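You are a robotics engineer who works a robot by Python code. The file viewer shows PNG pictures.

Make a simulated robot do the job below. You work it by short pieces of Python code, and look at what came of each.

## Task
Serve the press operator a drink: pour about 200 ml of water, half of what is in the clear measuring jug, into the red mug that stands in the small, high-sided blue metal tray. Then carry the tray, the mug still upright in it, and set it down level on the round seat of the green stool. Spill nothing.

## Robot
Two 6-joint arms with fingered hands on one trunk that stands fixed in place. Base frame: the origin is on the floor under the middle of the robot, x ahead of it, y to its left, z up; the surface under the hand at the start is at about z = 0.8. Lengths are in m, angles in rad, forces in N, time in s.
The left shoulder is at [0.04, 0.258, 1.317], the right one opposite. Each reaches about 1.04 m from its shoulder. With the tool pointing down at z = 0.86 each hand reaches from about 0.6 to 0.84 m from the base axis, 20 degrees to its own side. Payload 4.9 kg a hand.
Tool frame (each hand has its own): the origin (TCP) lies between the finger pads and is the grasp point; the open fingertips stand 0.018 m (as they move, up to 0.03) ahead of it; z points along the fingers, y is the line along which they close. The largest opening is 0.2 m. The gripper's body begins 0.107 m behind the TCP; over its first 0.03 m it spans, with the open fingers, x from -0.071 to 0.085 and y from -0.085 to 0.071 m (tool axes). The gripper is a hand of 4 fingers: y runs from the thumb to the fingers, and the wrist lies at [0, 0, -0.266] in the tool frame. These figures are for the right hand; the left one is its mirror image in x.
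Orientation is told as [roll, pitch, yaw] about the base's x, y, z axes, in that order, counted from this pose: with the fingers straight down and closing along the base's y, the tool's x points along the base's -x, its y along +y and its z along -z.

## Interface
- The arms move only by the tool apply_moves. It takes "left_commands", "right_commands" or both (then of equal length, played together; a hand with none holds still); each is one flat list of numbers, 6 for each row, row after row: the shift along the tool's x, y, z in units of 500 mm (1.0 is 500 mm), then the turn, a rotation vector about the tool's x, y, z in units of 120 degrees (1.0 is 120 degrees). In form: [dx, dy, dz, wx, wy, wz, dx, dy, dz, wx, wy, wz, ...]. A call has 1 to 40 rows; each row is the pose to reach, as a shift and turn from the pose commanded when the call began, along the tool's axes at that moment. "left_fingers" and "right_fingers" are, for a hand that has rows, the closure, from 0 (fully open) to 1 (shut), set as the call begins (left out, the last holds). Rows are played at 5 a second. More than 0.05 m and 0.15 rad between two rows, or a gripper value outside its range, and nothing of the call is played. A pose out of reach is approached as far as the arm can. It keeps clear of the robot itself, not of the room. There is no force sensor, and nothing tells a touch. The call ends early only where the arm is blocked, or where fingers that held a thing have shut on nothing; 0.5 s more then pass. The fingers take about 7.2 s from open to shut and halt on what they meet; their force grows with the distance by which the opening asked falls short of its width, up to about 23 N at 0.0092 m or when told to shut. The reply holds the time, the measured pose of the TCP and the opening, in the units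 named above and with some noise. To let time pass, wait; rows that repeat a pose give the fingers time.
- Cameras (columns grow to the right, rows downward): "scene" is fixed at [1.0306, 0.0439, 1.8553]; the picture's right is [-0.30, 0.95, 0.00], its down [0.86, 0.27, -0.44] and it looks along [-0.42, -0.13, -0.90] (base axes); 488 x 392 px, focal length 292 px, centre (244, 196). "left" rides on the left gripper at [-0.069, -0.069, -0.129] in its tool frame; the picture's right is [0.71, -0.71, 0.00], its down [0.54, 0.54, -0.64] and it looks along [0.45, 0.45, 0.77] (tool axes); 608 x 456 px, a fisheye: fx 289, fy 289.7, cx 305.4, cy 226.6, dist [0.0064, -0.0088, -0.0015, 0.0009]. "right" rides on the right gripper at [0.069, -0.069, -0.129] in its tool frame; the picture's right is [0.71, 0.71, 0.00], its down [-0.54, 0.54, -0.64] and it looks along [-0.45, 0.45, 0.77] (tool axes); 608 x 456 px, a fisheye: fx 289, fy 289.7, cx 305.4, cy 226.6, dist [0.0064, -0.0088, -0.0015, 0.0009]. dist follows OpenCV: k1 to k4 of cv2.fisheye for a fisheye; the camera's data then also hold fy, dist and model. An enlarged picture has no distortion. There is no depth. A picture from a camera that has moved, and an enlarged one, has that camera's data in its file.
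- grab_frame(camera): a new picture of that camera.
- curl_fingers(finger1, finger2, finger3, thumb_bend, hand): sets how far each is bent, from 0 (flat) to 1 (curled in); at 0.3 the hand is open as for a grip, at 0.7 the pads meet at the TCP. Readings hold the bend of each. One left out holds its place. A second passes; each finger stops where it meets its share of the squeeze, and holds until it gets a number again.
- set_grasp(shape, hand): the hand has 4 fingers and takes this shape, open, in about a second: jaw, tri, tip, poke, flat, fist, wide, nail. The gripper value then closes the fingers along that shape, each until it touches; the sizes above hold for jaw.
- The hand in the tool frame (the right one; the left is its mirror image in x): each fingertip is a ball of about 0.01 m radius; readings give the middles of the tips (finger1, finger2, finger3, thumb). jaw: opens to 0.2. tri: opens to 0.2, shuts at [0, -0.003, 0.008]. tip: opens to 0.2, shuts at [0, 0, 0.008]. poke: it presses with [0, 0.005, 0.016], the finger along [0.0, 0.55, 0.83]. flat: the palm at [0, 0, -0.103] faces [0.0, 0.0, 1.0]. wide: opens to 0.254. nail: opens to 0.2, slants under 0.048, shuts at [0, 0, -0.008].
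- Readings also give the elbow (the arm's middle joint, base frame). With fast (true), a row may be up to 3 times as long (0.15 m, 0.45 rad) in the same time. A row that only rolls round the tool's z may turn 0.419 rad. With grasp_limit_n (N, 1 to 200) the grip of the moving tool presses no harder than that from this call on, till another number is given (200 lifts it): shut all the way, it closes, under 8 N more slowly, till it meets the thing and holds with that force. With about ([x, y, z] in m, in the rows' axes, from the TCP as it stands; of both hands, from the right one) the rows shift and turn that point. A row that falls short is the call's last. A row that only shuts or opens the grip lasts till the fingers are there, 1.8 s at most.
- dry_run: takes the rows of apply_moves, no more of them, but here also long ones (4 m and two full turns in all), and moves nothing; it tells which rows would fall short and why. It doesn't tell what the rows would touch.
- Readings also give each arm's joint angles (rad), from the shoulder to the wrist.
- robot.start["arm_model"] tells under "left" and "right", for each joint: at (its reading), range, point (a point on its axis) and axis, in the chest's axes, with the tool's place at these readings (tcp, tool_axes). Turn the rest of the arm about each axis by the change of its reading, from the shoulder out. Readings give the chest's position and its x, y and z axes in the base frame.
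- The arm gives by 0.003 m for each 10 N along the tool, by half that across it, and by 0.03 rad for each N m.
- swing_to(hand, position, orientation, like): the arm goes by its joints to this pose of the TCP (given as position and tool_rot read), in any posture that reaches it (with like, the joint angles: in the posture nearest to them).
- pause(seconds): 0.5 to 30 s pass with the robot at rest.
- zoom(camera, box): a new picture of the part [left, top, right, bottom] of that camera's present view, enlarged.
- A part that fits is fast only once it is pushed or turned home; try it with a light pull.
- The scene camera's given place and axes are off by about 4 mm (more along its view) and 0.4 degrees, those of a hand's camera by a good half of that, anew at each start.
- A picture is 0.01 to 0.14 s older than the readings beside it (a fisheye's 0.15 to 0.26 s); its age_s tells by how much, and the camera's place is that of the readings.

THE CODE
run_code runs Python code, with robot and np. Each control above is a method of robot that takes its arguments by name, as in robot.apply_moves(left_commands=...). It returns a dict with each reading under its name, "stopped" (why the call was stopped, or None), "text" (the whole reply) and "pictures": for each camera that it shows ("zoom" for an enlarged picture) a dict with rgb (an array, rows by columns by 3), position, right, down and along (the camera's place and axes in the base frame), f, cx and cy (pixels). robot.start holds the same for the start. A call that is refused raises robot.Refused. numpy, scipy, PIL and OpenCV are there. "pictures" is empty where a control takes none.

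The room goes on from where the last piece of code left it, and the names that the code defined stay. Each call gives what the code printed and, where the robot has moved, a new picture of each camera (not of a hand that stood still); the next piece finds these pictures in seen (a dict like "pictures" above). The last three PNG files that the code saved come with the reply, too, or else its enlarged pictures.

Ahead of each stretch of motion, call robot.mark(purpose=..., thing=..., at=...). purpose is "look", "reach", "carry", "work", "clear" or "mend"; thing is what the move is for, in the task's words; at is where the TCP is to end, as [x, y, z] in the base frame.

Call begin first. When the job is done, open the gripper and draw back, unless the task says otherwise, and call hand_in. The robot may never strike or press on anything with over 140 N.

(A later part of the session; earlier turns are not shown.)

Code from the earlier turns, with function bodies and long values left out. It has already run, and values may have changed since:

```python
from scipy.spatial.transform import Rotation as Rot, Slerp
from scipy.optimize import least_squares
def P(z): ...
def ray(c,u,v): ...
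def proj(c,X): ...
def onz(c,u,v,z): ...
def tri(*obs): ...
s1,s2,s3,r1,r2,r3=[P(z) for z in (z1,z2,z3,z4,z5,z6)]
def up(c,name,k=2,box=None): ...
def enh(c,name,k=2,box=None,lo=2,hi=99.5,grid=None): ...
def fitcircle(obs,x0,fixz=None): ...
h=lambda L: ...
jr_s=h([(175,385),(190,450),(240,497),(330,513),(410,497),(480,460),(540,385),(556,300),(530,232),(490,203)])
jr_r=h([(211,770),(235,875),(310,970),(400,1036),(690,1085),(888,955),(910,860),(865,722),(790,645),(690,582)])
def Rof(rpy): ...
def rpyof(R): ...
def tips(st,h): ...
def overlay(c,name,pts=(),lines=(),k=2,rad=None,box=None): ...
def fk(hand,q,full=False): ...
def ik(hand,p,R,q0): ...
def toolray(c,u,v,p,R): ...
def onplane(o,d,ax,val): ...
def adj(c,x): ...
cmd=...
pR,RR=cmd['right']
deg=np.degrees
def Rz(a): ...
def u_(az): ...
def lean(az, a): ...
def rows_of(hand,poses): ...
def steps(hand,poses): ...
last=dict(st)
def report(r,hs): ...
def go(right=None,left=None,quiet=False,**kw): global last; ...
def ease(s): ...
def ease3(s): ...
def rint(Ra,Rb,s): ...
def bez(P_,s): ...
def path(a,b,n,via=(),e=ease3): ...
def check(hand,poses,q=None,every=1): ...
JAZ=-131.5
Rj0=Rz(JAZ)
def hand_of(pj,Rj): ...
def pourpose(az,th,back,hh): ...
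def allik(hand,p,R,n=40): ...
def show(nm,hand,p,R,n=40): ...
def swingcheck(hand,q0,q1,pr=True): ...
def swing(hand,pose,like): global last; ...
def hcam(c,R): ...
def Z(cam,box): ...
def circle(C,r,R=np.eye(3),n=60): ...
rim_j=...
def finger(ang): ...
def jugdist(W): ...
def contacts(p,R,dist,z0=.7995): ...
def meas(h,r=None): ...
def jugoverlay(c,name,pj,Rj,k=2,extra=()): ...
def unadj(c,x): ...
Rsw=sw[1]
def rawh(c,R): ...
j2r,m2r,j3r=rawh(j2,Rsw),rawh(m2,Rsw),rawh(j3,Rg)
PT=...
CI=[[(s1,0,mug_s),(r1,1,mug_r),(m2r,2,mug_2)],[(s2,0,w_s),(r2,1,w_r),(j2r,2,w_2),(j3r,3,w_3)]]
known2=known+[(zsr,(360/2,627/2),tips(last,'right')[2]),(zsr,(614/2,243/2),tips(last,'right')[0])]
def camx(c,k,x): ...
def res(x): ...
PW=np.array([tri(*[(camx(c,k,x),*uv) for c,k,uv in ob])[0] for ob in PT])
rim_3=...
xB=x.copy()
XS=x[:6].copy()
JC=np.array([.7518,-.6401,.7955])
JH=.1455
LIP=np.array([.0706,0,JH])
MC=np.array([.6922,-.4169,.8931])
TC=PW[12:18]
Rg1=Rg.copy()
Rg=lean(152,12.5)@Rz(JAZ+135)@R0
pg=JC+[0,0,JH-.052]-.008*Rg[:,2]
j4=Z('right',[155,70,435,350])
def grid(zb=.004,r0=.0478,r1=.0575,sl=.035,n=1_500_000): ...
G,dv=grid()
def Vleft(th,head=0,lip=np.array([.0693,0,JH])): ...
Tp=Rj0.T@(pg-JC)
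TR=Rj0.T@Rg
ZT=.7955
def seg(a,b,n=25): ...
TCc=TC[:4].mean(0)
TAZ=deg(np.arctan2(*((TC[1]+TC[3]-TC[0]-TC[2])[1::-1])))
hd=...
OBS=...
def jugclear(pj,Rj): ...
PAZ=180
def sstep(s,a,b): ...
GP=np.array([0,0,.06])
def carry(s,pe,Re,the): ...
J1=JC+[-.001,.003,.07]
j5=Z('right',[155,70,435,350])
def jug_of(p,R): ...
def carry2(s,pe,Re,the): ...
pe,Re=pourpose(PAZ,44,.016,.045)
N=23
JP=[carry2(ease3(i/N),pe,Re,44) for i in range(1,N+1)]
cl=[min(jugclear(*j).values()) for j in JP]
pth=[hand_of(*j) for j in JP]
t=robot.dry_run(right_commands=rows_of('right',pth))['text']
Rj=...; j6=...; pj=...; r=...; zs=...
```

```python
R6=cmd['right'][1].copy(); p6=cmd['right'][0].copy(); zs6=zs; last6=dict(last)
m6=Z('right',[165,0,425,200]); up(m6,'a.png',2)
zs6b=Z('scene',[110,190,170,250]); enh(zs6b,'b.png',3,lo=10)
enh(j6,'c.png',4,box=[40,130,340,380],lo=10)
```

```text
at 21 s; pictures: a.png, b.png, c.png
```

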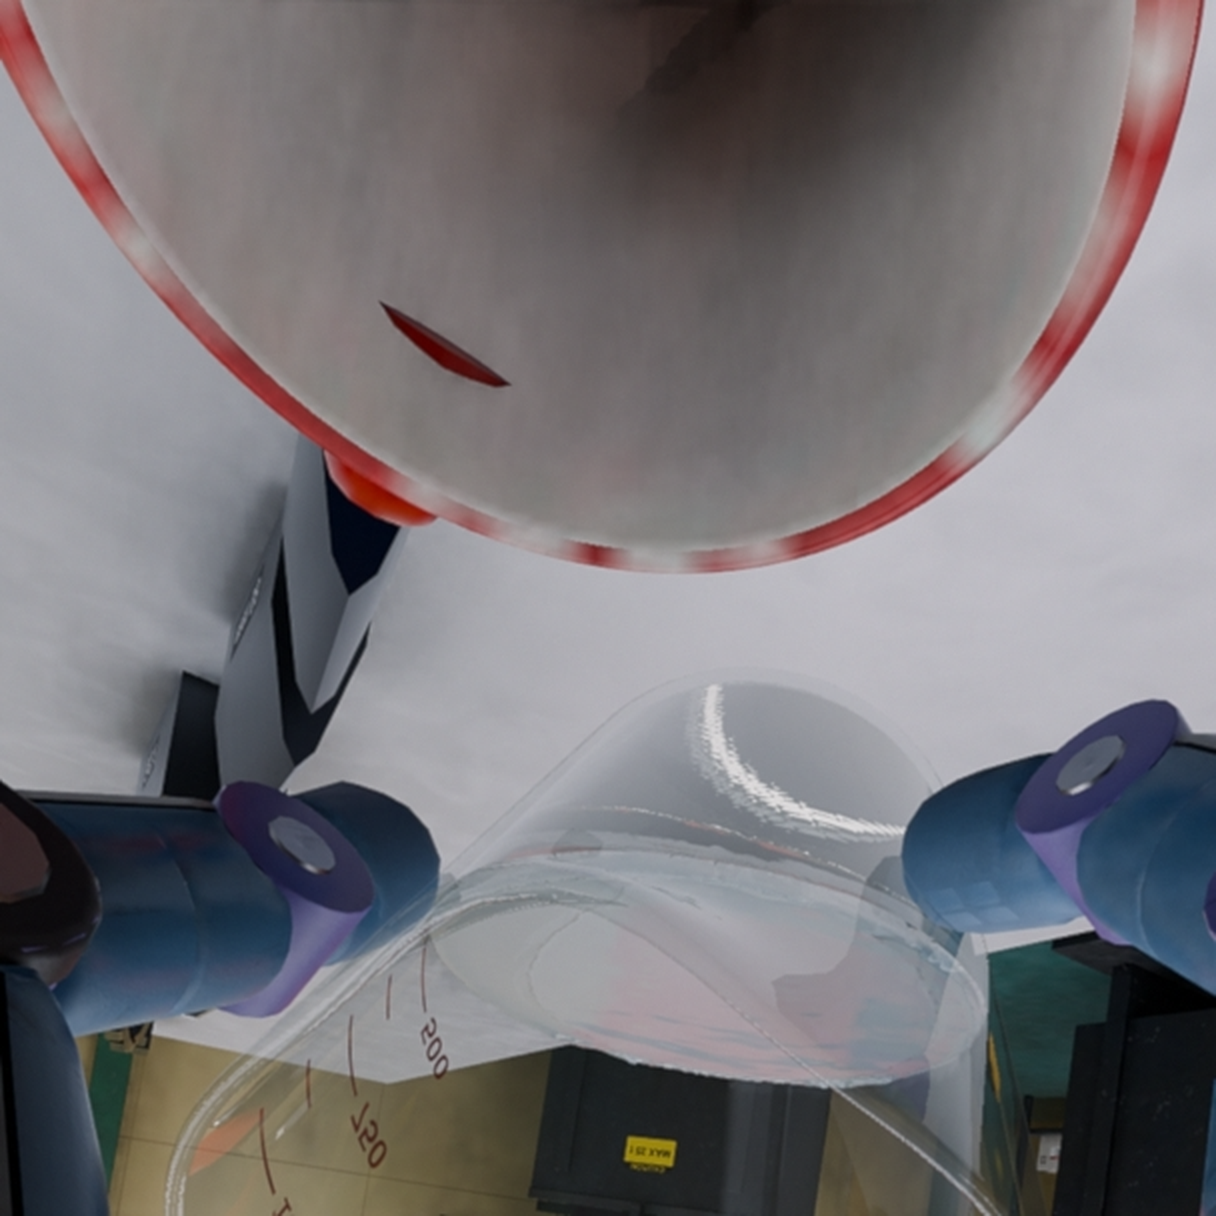

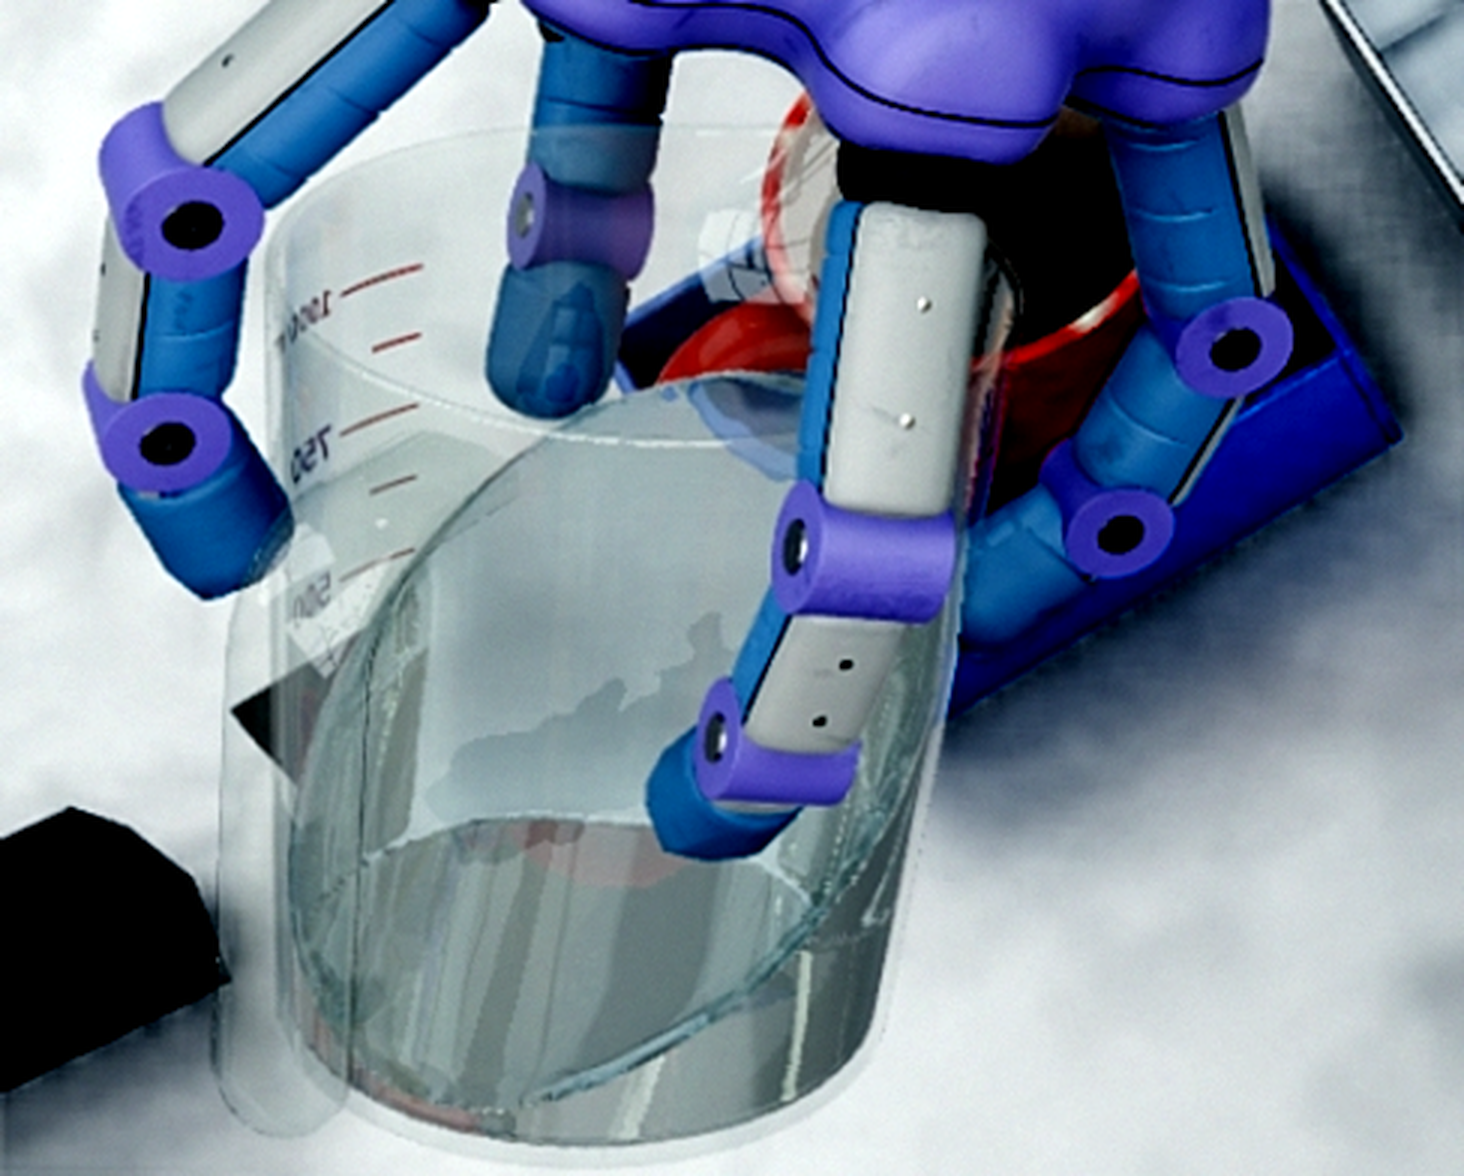

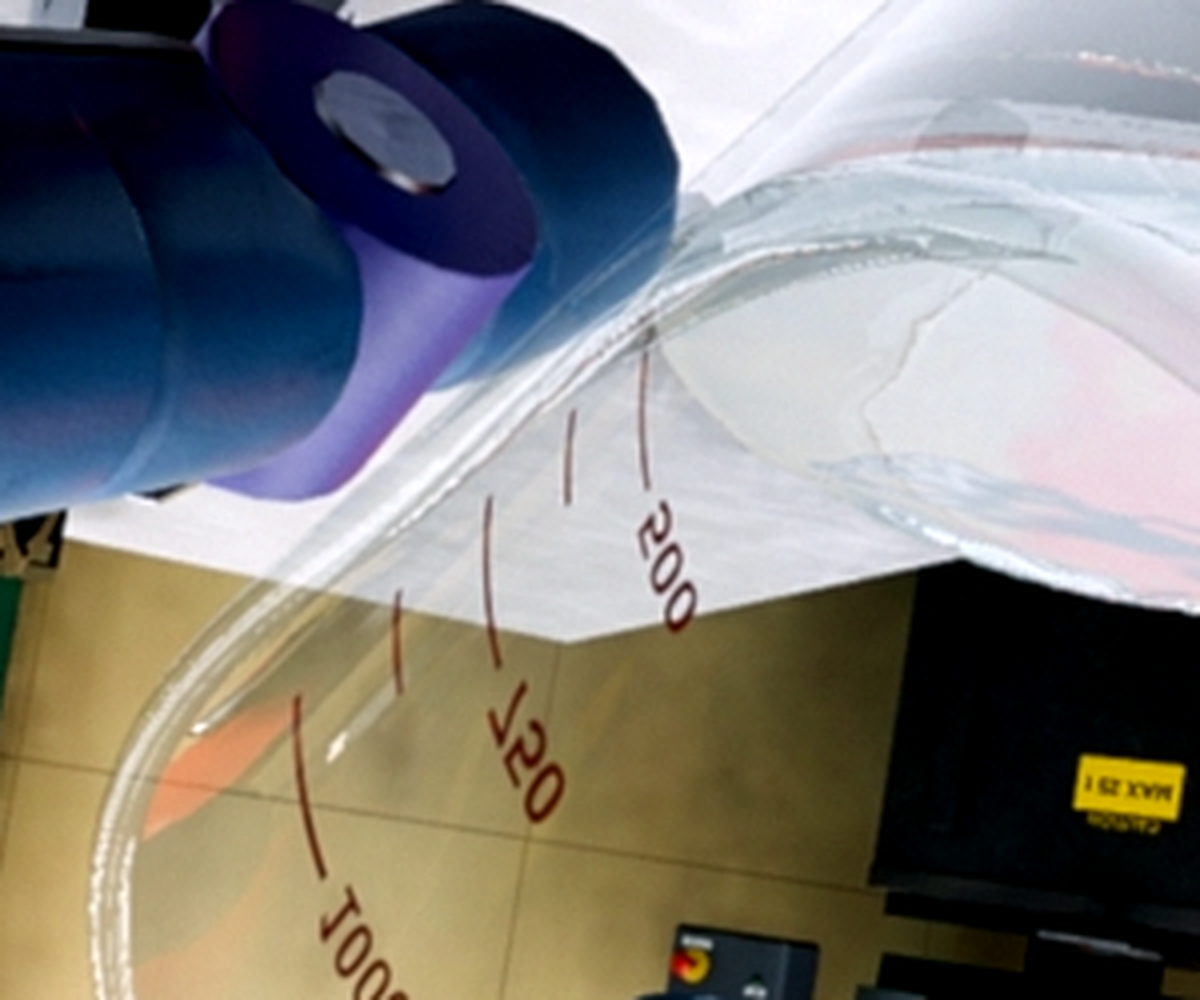

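```python
m6r,j6r=rawh(m6,R6),rawh(j6,R6); z6r=unadj(zs6b,XS); j4r=rawh(j4,Rg)
VR=[None,RR,Rsw,Rg1,Rg,R6]
mug_6=h([(60,180),(140,277),(220,362),(300,433),(480,535),(680,572),(830,545),(970,468),(1080,345),(1160,190),(1198,40)])
mk_6=[(40+a/4,130+b/4) for a,b in[(297,695),(323,878),(399,590),(400,695),(490,496),(499,668),(574,409),(568,505),(648,330),(648,489)]]
mk_6s=[(a/3,b/3) for a,b in[(423,266),(341,294),(421,336),(373,350),(419,405),(340,434),(417,478),(370,493),(415,550),(338,580)]]
mk_4=h([(226,600),(238,692),(277,548),(276,599),(323,503),(326,588),(364,460),(361,507),(403,420),(402,499)])
PT2=[list(o) for o in PT]
for i in range(10): PT2[i].append((j4r,4,mk_4[i]))
CI2=[CI[0]+[(m6r,5,mug_6)],CI[1]]
rim_6=h([(135,720),(145,650),(185,865),(240,930),(430,1055),(560,1103),(1020,1055),(1080,980),(1090,890),(1060,780),(990,700),(900,628)])
rim_6s=[(a/3,b/3) for a,b in[(268,250),(300,330),(380,378),(480,420),(650,443),(760,432),(1020,290),(330,177),(420,145),(520,128)]]
bot_6s=[(a/3,b/3) for a,b in[(400,1143),(480,1161),(580,1164),(700,1150),(800,1117),(860,1078)]]
bot_6=h([(650,158),(740,135),(830,150),(900,195)])
CR=[(s2,0,jr_s),(r2,1,jr_r),(j2r,2,h(rim_j[5:22])),(j3r,3,rim_3)]
NV=5; o_=12+6*NV
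def circres(c,pts,pj,Rj,hh,rr):
    out=[]
    for u,v in pts:
        o,d=toolray(c,u,v,pj,Rj); W=onplane(o,d,2,hh); rho=np.hypot(*W[:2]); n=W[:2]/rho
        tng=np.array([-n[1],n[0],0]); m=np.cross(tng,d); m/=np.linalg.norm(m)
        out.append((rho-rr)*abs(m[:2]@n))
    return np.array(out)
def res(x):
    r=list(x[:3]/.005)+list(x[3:6]/.007)+list(x[6:9]/.0024)+list(x[9:12]/.004)
    for k in range(NV): r+=list(x[12+6*k:15+6*k]/.0007)+list(x[15+6*k:18+6*k]/.002)
    for c,uv,W in known2:
        o,d=ray(camx(c,0,x),*uv); r+=list(np.cross(d,W-o)/.0015)
    Xs=[]
    for ob in PT2:
        O=[(camx(c,k,x),*uv) for c,k,uv in ob]; X=tri(*O)[0]; Xs.append(X)
        for c,u,v in O:
            o,d=ray(c,u,v); r+=list(np.cross(d,X-o)/.0008)
    for i,cs in enumerate(CI2+[CR]):
        p=x[o_+4*i:o_+4+4*i]
        for c,k,pts in cs: r+=list(circres(camx(c,k,x),pts,p[:3],np.eye(3),0,p[3])/.0008)
    w=x[o_+4:o_+8]; rm=x[o_+8:o_+12]; r+=list((w[:2]-rm[:2])/.0002)
    jc=rm[:3]-[0,0,JH]; mk=(np.array(Xs[:10])-jc)@Rj0
    pj=x[o_+12:o_+15]; Rj=Rot.from_rotvec(x[o_+15:o_+18]).as_matrix()@Re
    for c,k,uv,rp,bp in[(j6r,5,mk_6,rim_6,bot_6),(z6r,0,mk_6s,rim_6s,bot_6s)]:
        ca=camx(c,k,x)
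        for m,(u,v) in zip(mk,uv):
            o,d=ray(ca,u,v); r+=list(np.cross(d,pj+Rj@m-o)/.0008)
        r+=list(circres(ca,rp,pj,Rj,JH,rm[3])/.001)+list(circres(ca,bp,pj,Rj,.002,.0503)/.001)
    res.out=(np.array(Xs),jc,mk,pj,Rj)
    return r
S=least_squares(res,np.r_[xB[:30],np.zeros(12),xB[30:],.752,-.64,.941,.0594,pe,0,0,0]); x=S.x; res(x)
print(np.sqrt(np.mean(S.fun**2))); print(x[:o_].reshape(-1,6)); print(x[o_:o_+12].reshape(3,4))
Xs,jc,mk,pj,Rj=res.out; print(Xs[12:]); print('jc',jc,'jug now',pj,pe,x[o_+15:],'tilt',deg(np.arccos(Rj[2,2])),'lip-mug',pj+Rj@LIP-x[o_:o_+3])
```

```text
0.42667657337309695
[[ 0.0007  0.003   0.0059 -0.0031 -0.0014  0.0053]
 [ 0.0004  0.0004  0.0009 -0.0017  0.0014  0.0028]
 [-0.0001 -0.     -0.0004 -0.0004  0.0005 -0.0003]
 [-0.0001 -0.0009 -0.     -0.0009  0.001  -0.0011]
 [-0.0001  0.0014  0.0009  0.0017 -0.0009  0.0011]
 [ 0.      0.0002 -0.0002  0.0003  0.0001  0.0002]
 [ 0.0001 -0.0005 -0.0004  0.0002 -0.0001 -0.0003]]
[[ 0.6931 -0.4158  0.8958  0.0396]
 [ 0.7524 -0.6388  0.8533  0.051 ]
 [ 0.7524 -0.6387  0.9427  0.0592]]
[[ 0.7277 -0.4988  0.8422]
 [ 0.6324 -0.4274  0.8421]
 [ 0.7801 -0.4274  0.8432]
 [ 0.6856 -0.3561  0.8425]
 [ 0.61   -0.3997  0.8419]
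 [ 0.6644 -0.3289  0.8421]
 [ 0.7056 -0.6919  0.9442]
 [ 0.8232 -0.5148  0.8651]
 [ 0.7824 -0.4842  0.8648]]
jc [ 0.7524 -0.6387  0.7972] jug now [ 0.859  -0.4165  0.8845] [ 0.8601 -0.4169  0.8825] [-0.0056  0.0105 -0.0095] tilt 43.40261621933787 lip-mug [0.0146 0.0011 0.046 ]
at 21 s; pictures: none, as the robot has not moved
```

```python
xC=x.copy(); XS=x[:6].copy(); XRt=x[6:12].copy(); MC=x[o_:o_+3].copy(); TC=Xs[12:18].copy(); PW=Xs.copy(); MK=mk.copy(); JC0=jc.copy(); ZT=.7975
Tp0,TR0=Tp.copy(),TR.copy()
Tp=Rj.T@(p6-pj); TR=Rj.T@R6
for k in OBS: OBS[k]=OBS[k]+[.0008,.0011,.0027]
ths=[44.5,46.3,48.3,50.1,51.6,52.7,53.5]+list(np.linspace(54.1,61.3,14))+[61.7,62]
JP=[]
for i,th in enumerate(ths):
    s=sstep(i+1,0,7); JP.append(pourpose(PAZ,th,.015,.046+(.024-.046)*s))
print([min(jugclear(*j).values()) for j in JP])
pth=[hand_of(*j) for j in JP]; print(steps('right',pth))
robot.mark(purpose='work',thing='pour water from the measuring jug into the red mug',at=[float(v) for v in pth[-1][0]])
r=go(right=pth); print(r['right_fingertips'])
def level(V,Rj): 
    hts=np.sort(G[::5]@Rj[2]); return hts[int(V/(5*dv))]
def outline(V,pj,Rj):
    lv=level(V,Rj); upv=Rj[2]; L=[]
    for a in np.linspace(-np.pi,np.pi,181):
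        k=upv[0]*np.cos(a)+upv[1]*np.sin(a); z=(lv-k*.0478)/(upv[2]+k*.0097/JH)
        if .004<=z<=JH: L.append([(.0478+.0097*z/JH)*np.cos(a),(.0478+.0097*z/JH)*np.sin(a),z])
    return pj+np.array(L+L[:1])@Rj.T
m7=Z('right',[165,0,425,200]); up(m7,'a.png',2)
z7s=Z('scene',[110,185,175,255]); pj,Rj=jug_of(*cmd['right']); enh(z7s,'b.png',3,lo=5)
jugoverlay(z7s,'c.png',pj,Rj,k=3,extra=[outline(V,pj,Rj) for V in(200,300)])
```

```text
[0.028, 0.027, 0.025, 0.022, 0.02, 0.018, 0.017, 0.017, 0.018, 0.018, 0.018, 0.019, 0.019, 0.019, 0.019, 0.02, 0.02, 0.02, 0.021, 0.021, 0.021, 0.021, 0.022]
(np.float64(0.0023), 0.0349)
right t 26.3 p [ 0.7813 -0.4156  0.9577] err [ 0.      0.0001 -0.0008] rot err [-0.0006  0.003  -0.0013] w 0.1055 q [0.237, 0.279, 0.0, 1.644, 0.194, -0.892, -0.311] stopped None
[[0.0621, 0.0012, 0.0075], [0.0001, 0.0659, 0.0084], [-0.0647, 0.0014, 0.0081], [-0.0002, -0.0596, 0.0088]]
at 27 s; pictures: scene, right, a.png, b.png, c.png
```

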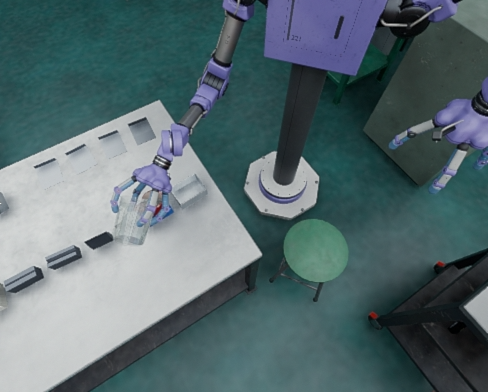

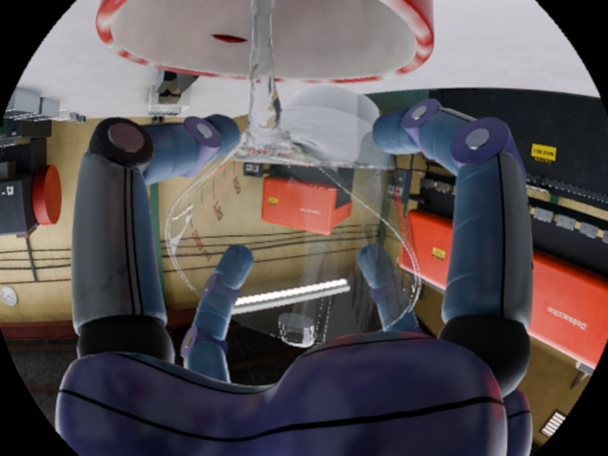

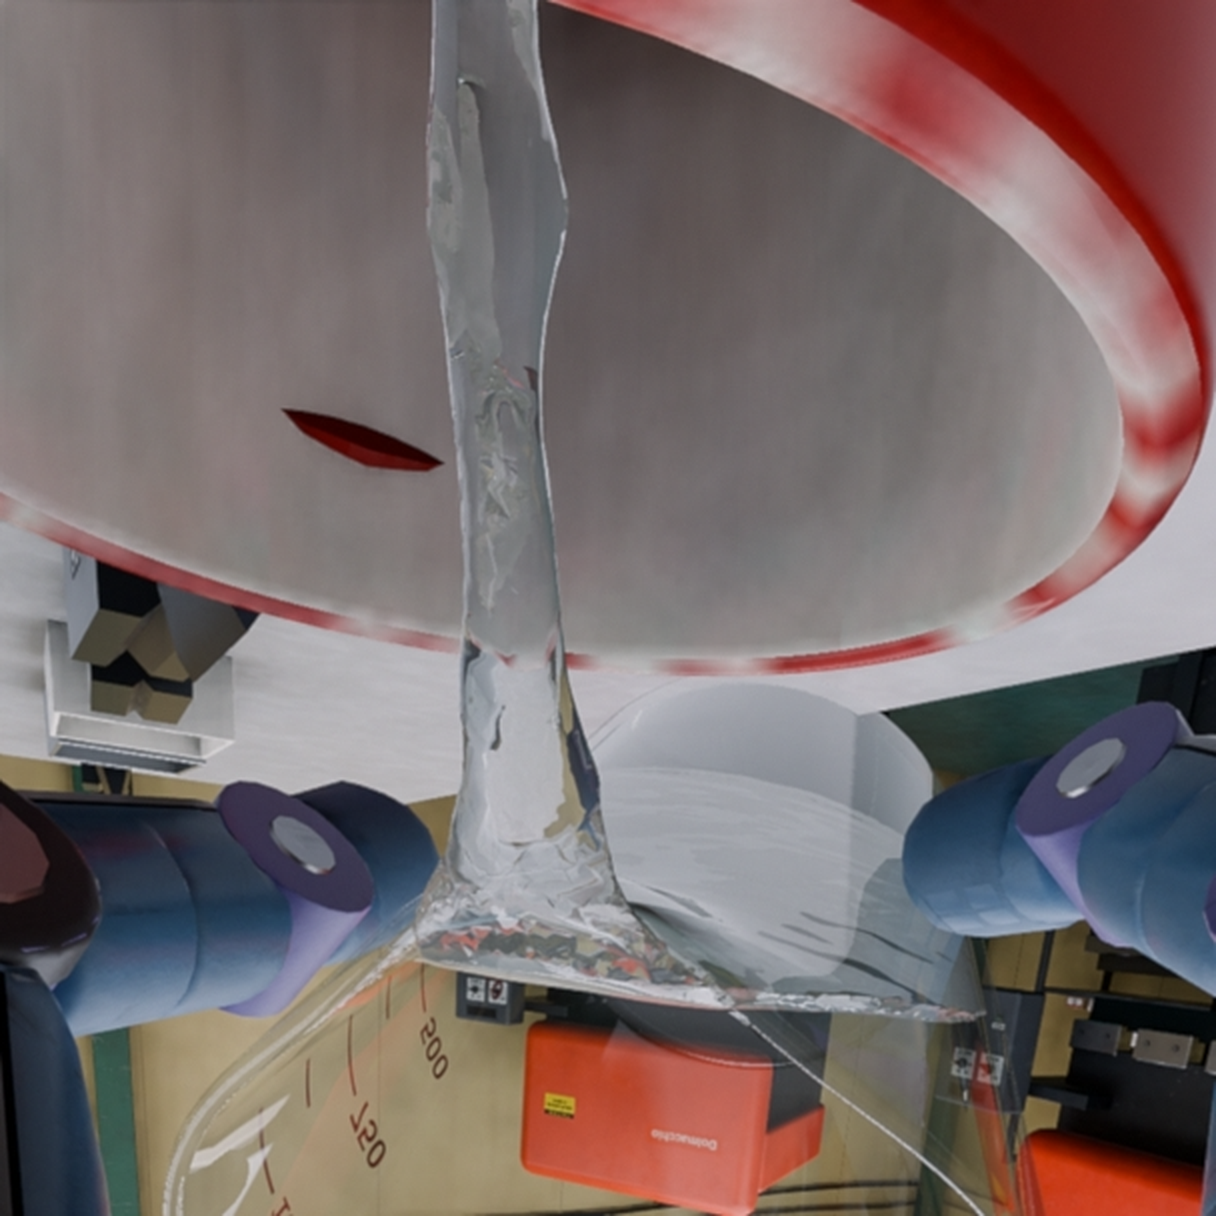

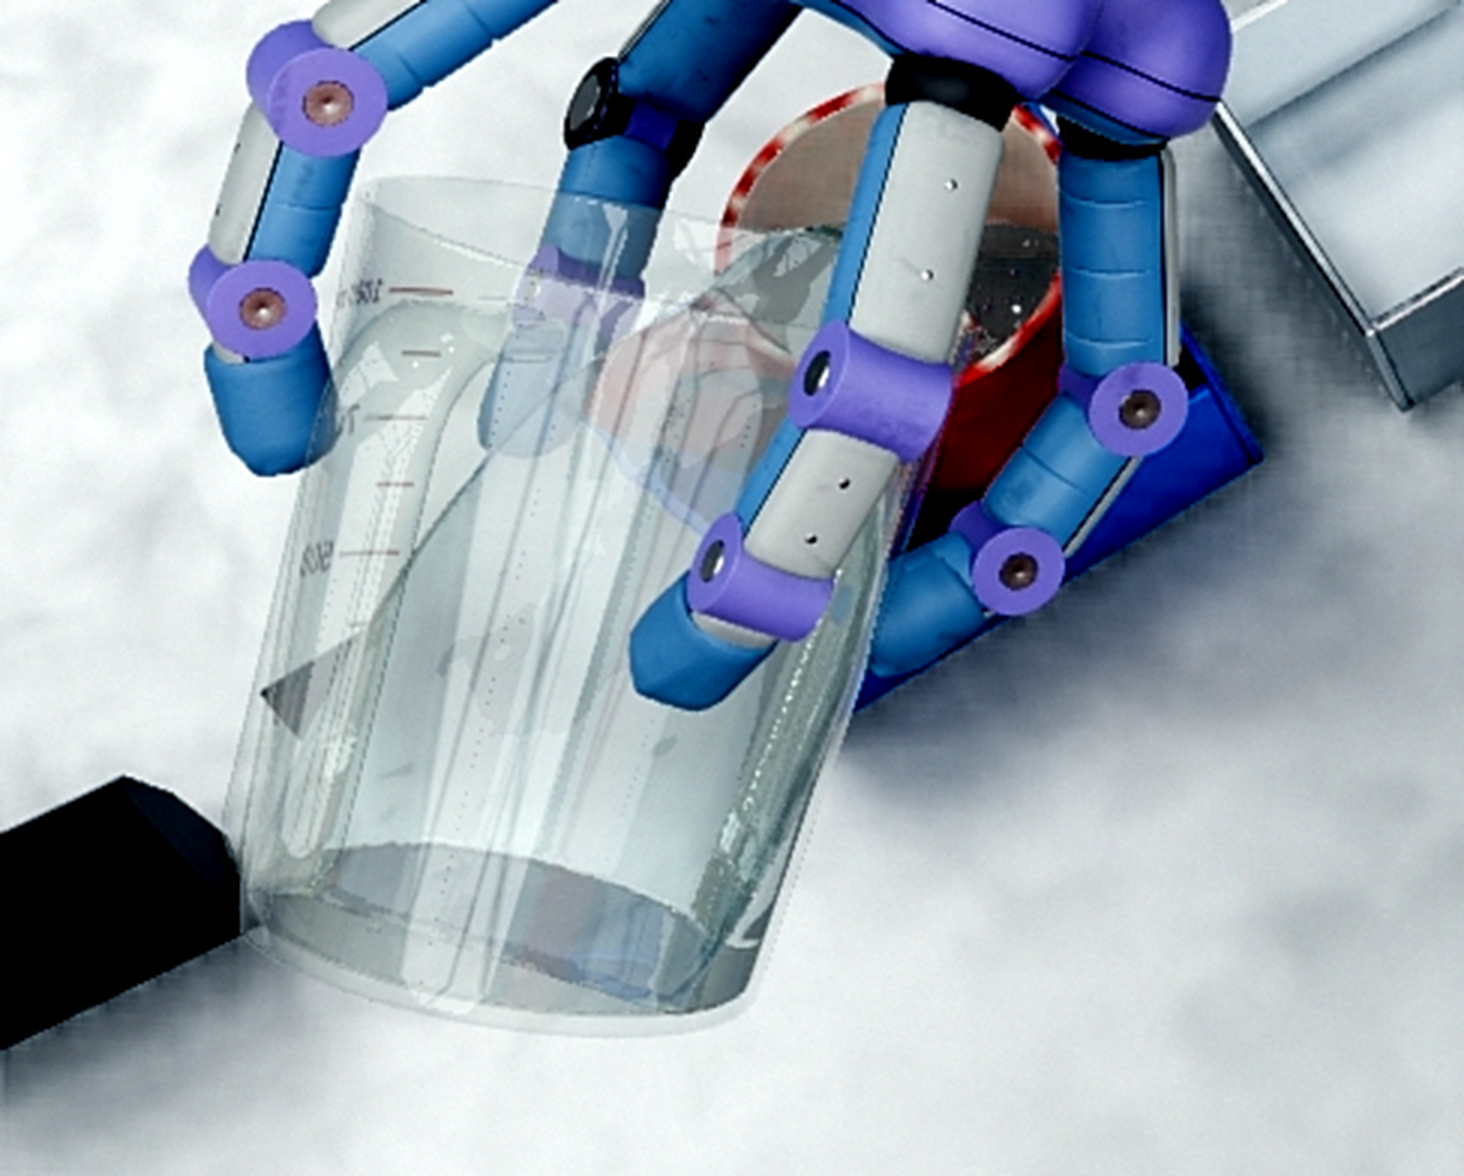

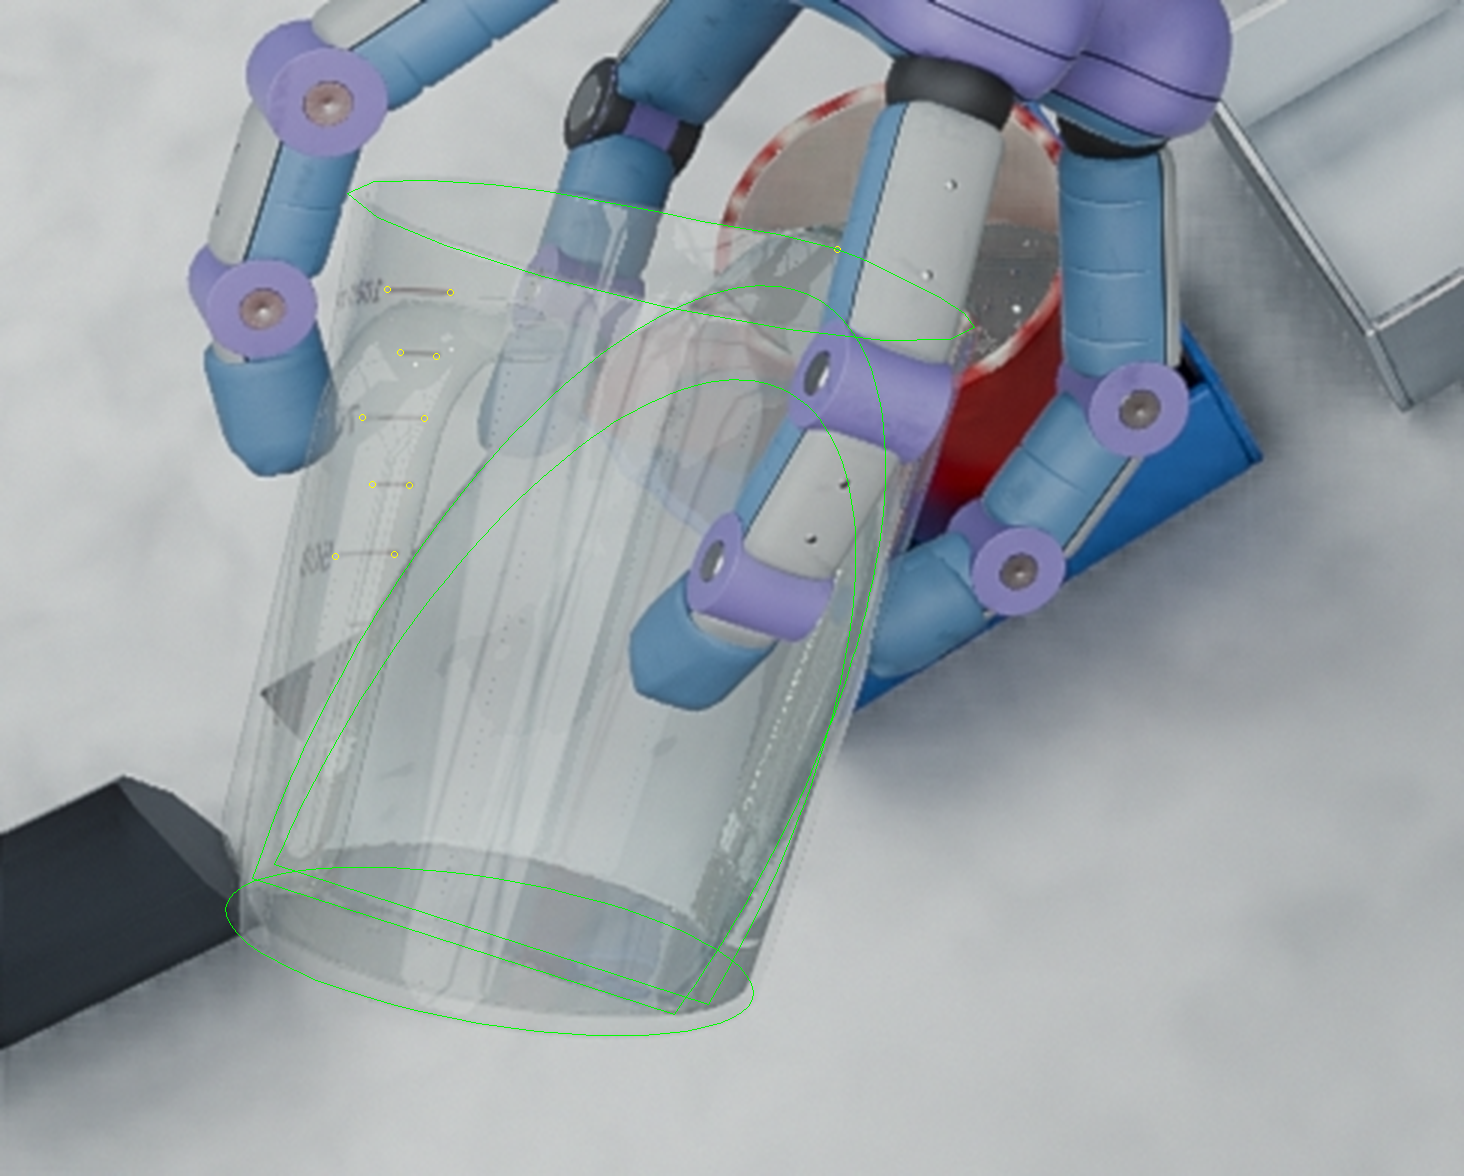

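```python
def mugwall(c,u,v,rr=.036,C=None):
    C=MC if C is None else C
    o,d=ray(c,u,v); o2=o[:2]-C[:2]; a=d[:2]@d[:2]; b=o2@d[:2]; t=(-b+np.sqrt(b*b-a*(o2@o2-rr*rr)))/a; return o+t*d-C
A1=adj(s1,XS)
print('bottom',[mugwall(A1,u/2,v/2,.034) for u,v in[(430,360),(385,410),(480,348)]])
print('level',[mugwall(z7s,u/3,v/3) for u,v in[(1000,224),(1040,229)]])
def jugvol(c,uv,pj,Rj):
    out=[]
    for u,v in uv:
        o,d=toolray(c,u,v,pj,Rj); k=.0097/JH; r0=.0478+k*o[2]
        a=d[:2]@d[:2]-(k*d[2])**2; b=o[:2]@d[:2]-r0*k*d[2]; t=(-b+np.sqrt(b*b-a*(o[:2]@o[:2]-r0*r0)))/a
        out.append(round((G[::5]@Rj[2]<(o+t*d)@Rj[2]).sum()*5*dv))
    return out
print(jugvol(z7s,[(410/3,560/3),(450/3,507/3),(375/3,617/3)],pj,Rj))
zz=robot.zoom(camera='scene',box=[110,185,175,255]); print(zz.get('t'),zz['text'][:100]); z8s=adj(P(zz),XS); enh(z8s,'b.png',3,lo=5)
jugoverlay(z8s,'c.png',pj,Rj,k=3,extra=[outline(V,pj,Rj) for V in(200,300)])
```

```text
bottom [array([-0.0209, -0.0268, -0.0862]), array([ 0.0014, -0.034 , -0.087 ]), array([-0.0314, -0.013 , -0.0888])]
level [array([-0.034 , -0.0118, -0.0679]), array([-0.0359, -0.0026, -0.0687])]
[305, 303, 300]
None 5.60 times; it has an f, cx and cy of its own
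at 30 s; pictures: b.png, c.png
```

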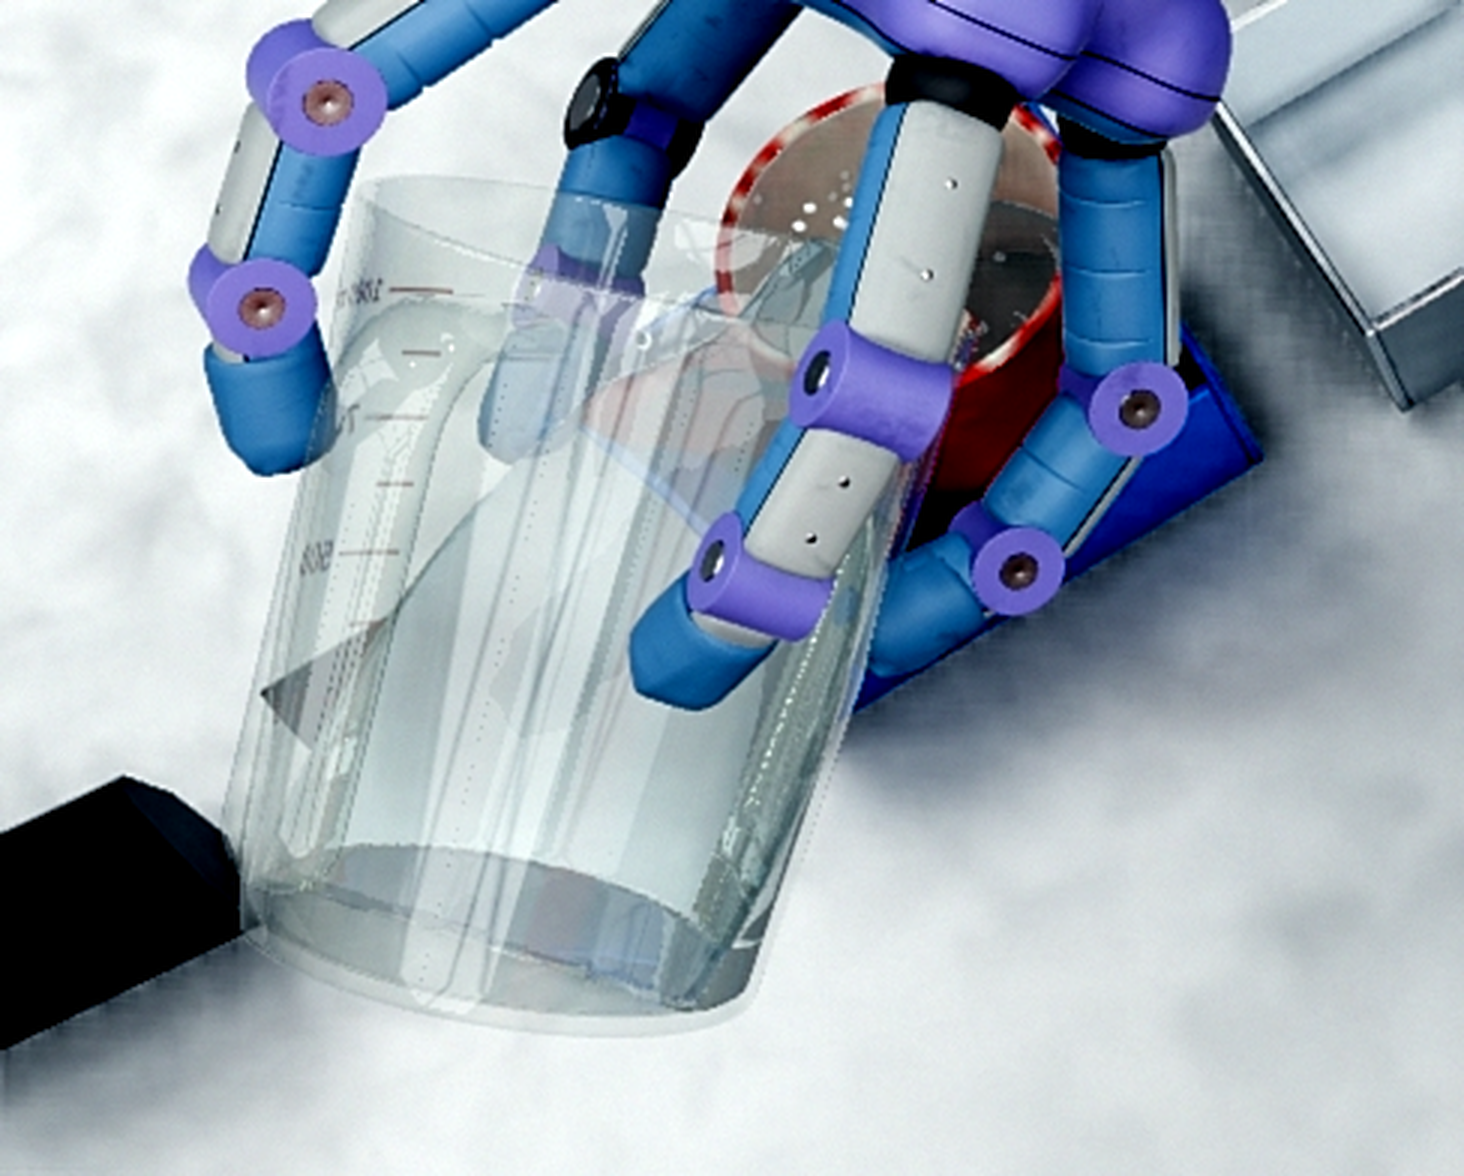

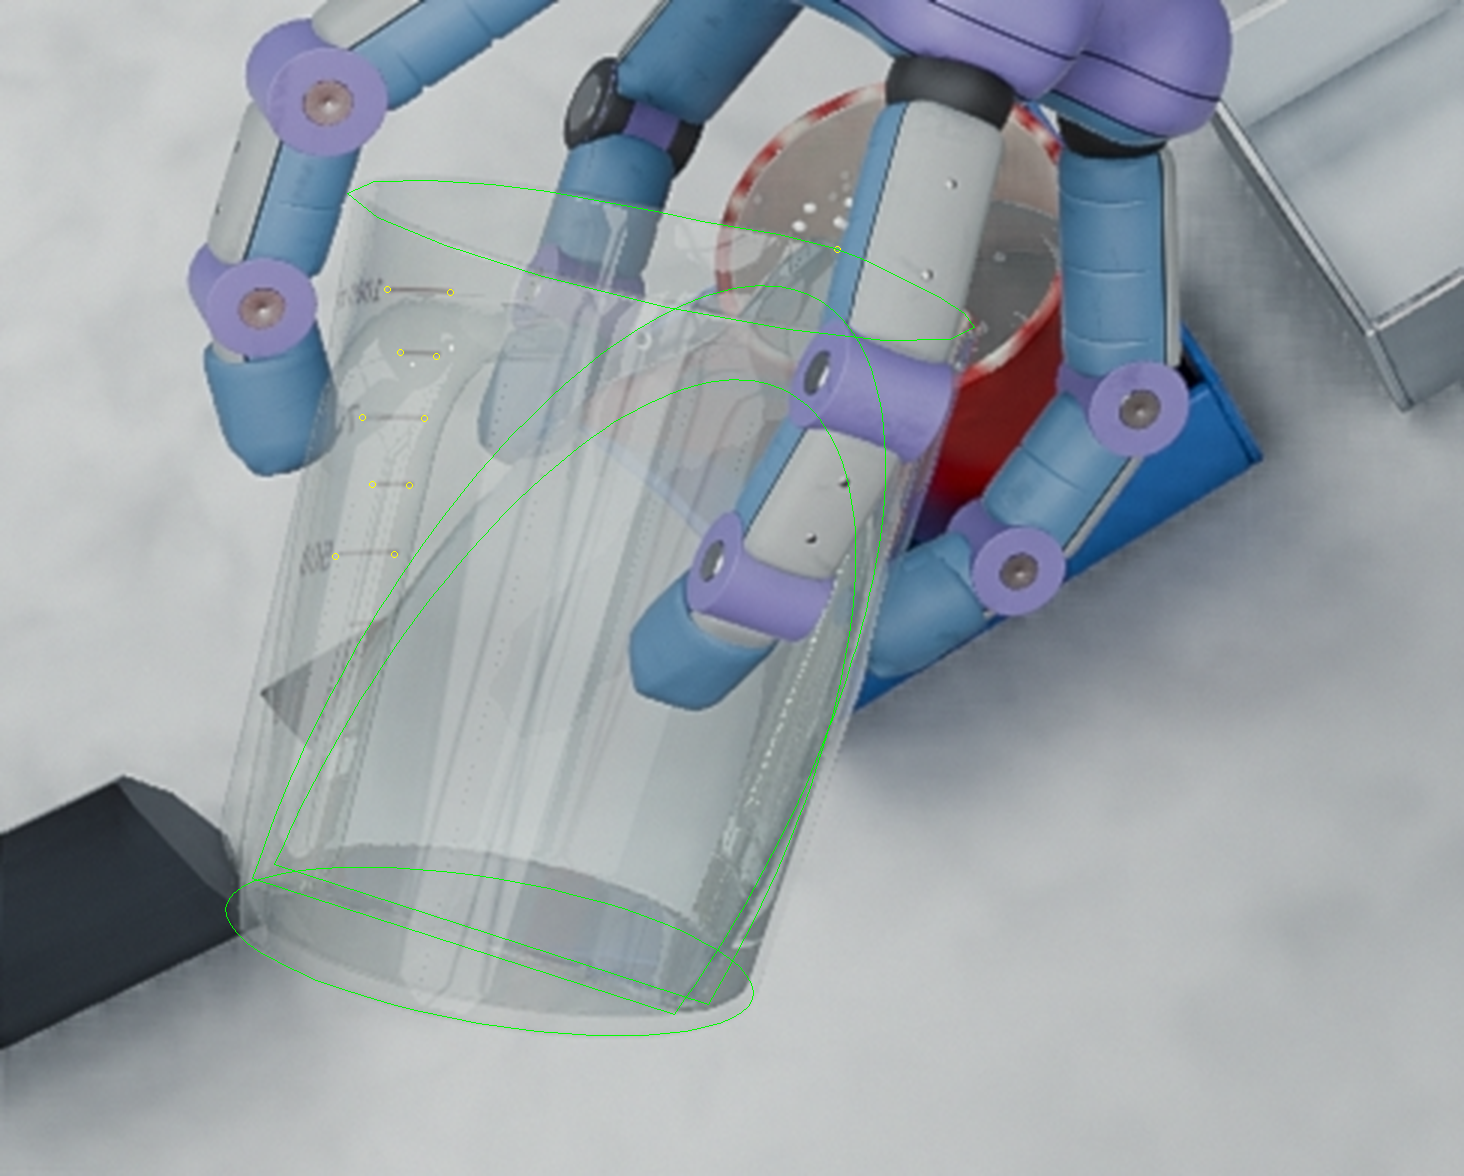

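```python
print('level',[mugwall(z8s,u/3,v/3) for u,v in[(1005,201),(1045,212)]])
print(jugvol(z8s,[(400/3,603/3),(440/3,548/3),(480/3,497/3)],pj,Rj))
z9s=Z('scene',[110,185,175,255]); enh(z9s,'b.png',5,box=[70,10,380,260],lo=5)
m9=Z('right',[90,0,450,200]); up(m9,'a.png',2)
```

```text
level [array([-0.0352, -0.0074, -0.0553]), array([-0.0359,  0.002 , -0.0567])]
[257, 257, 260]
at 34 s; pictures: b.png, a.png
```

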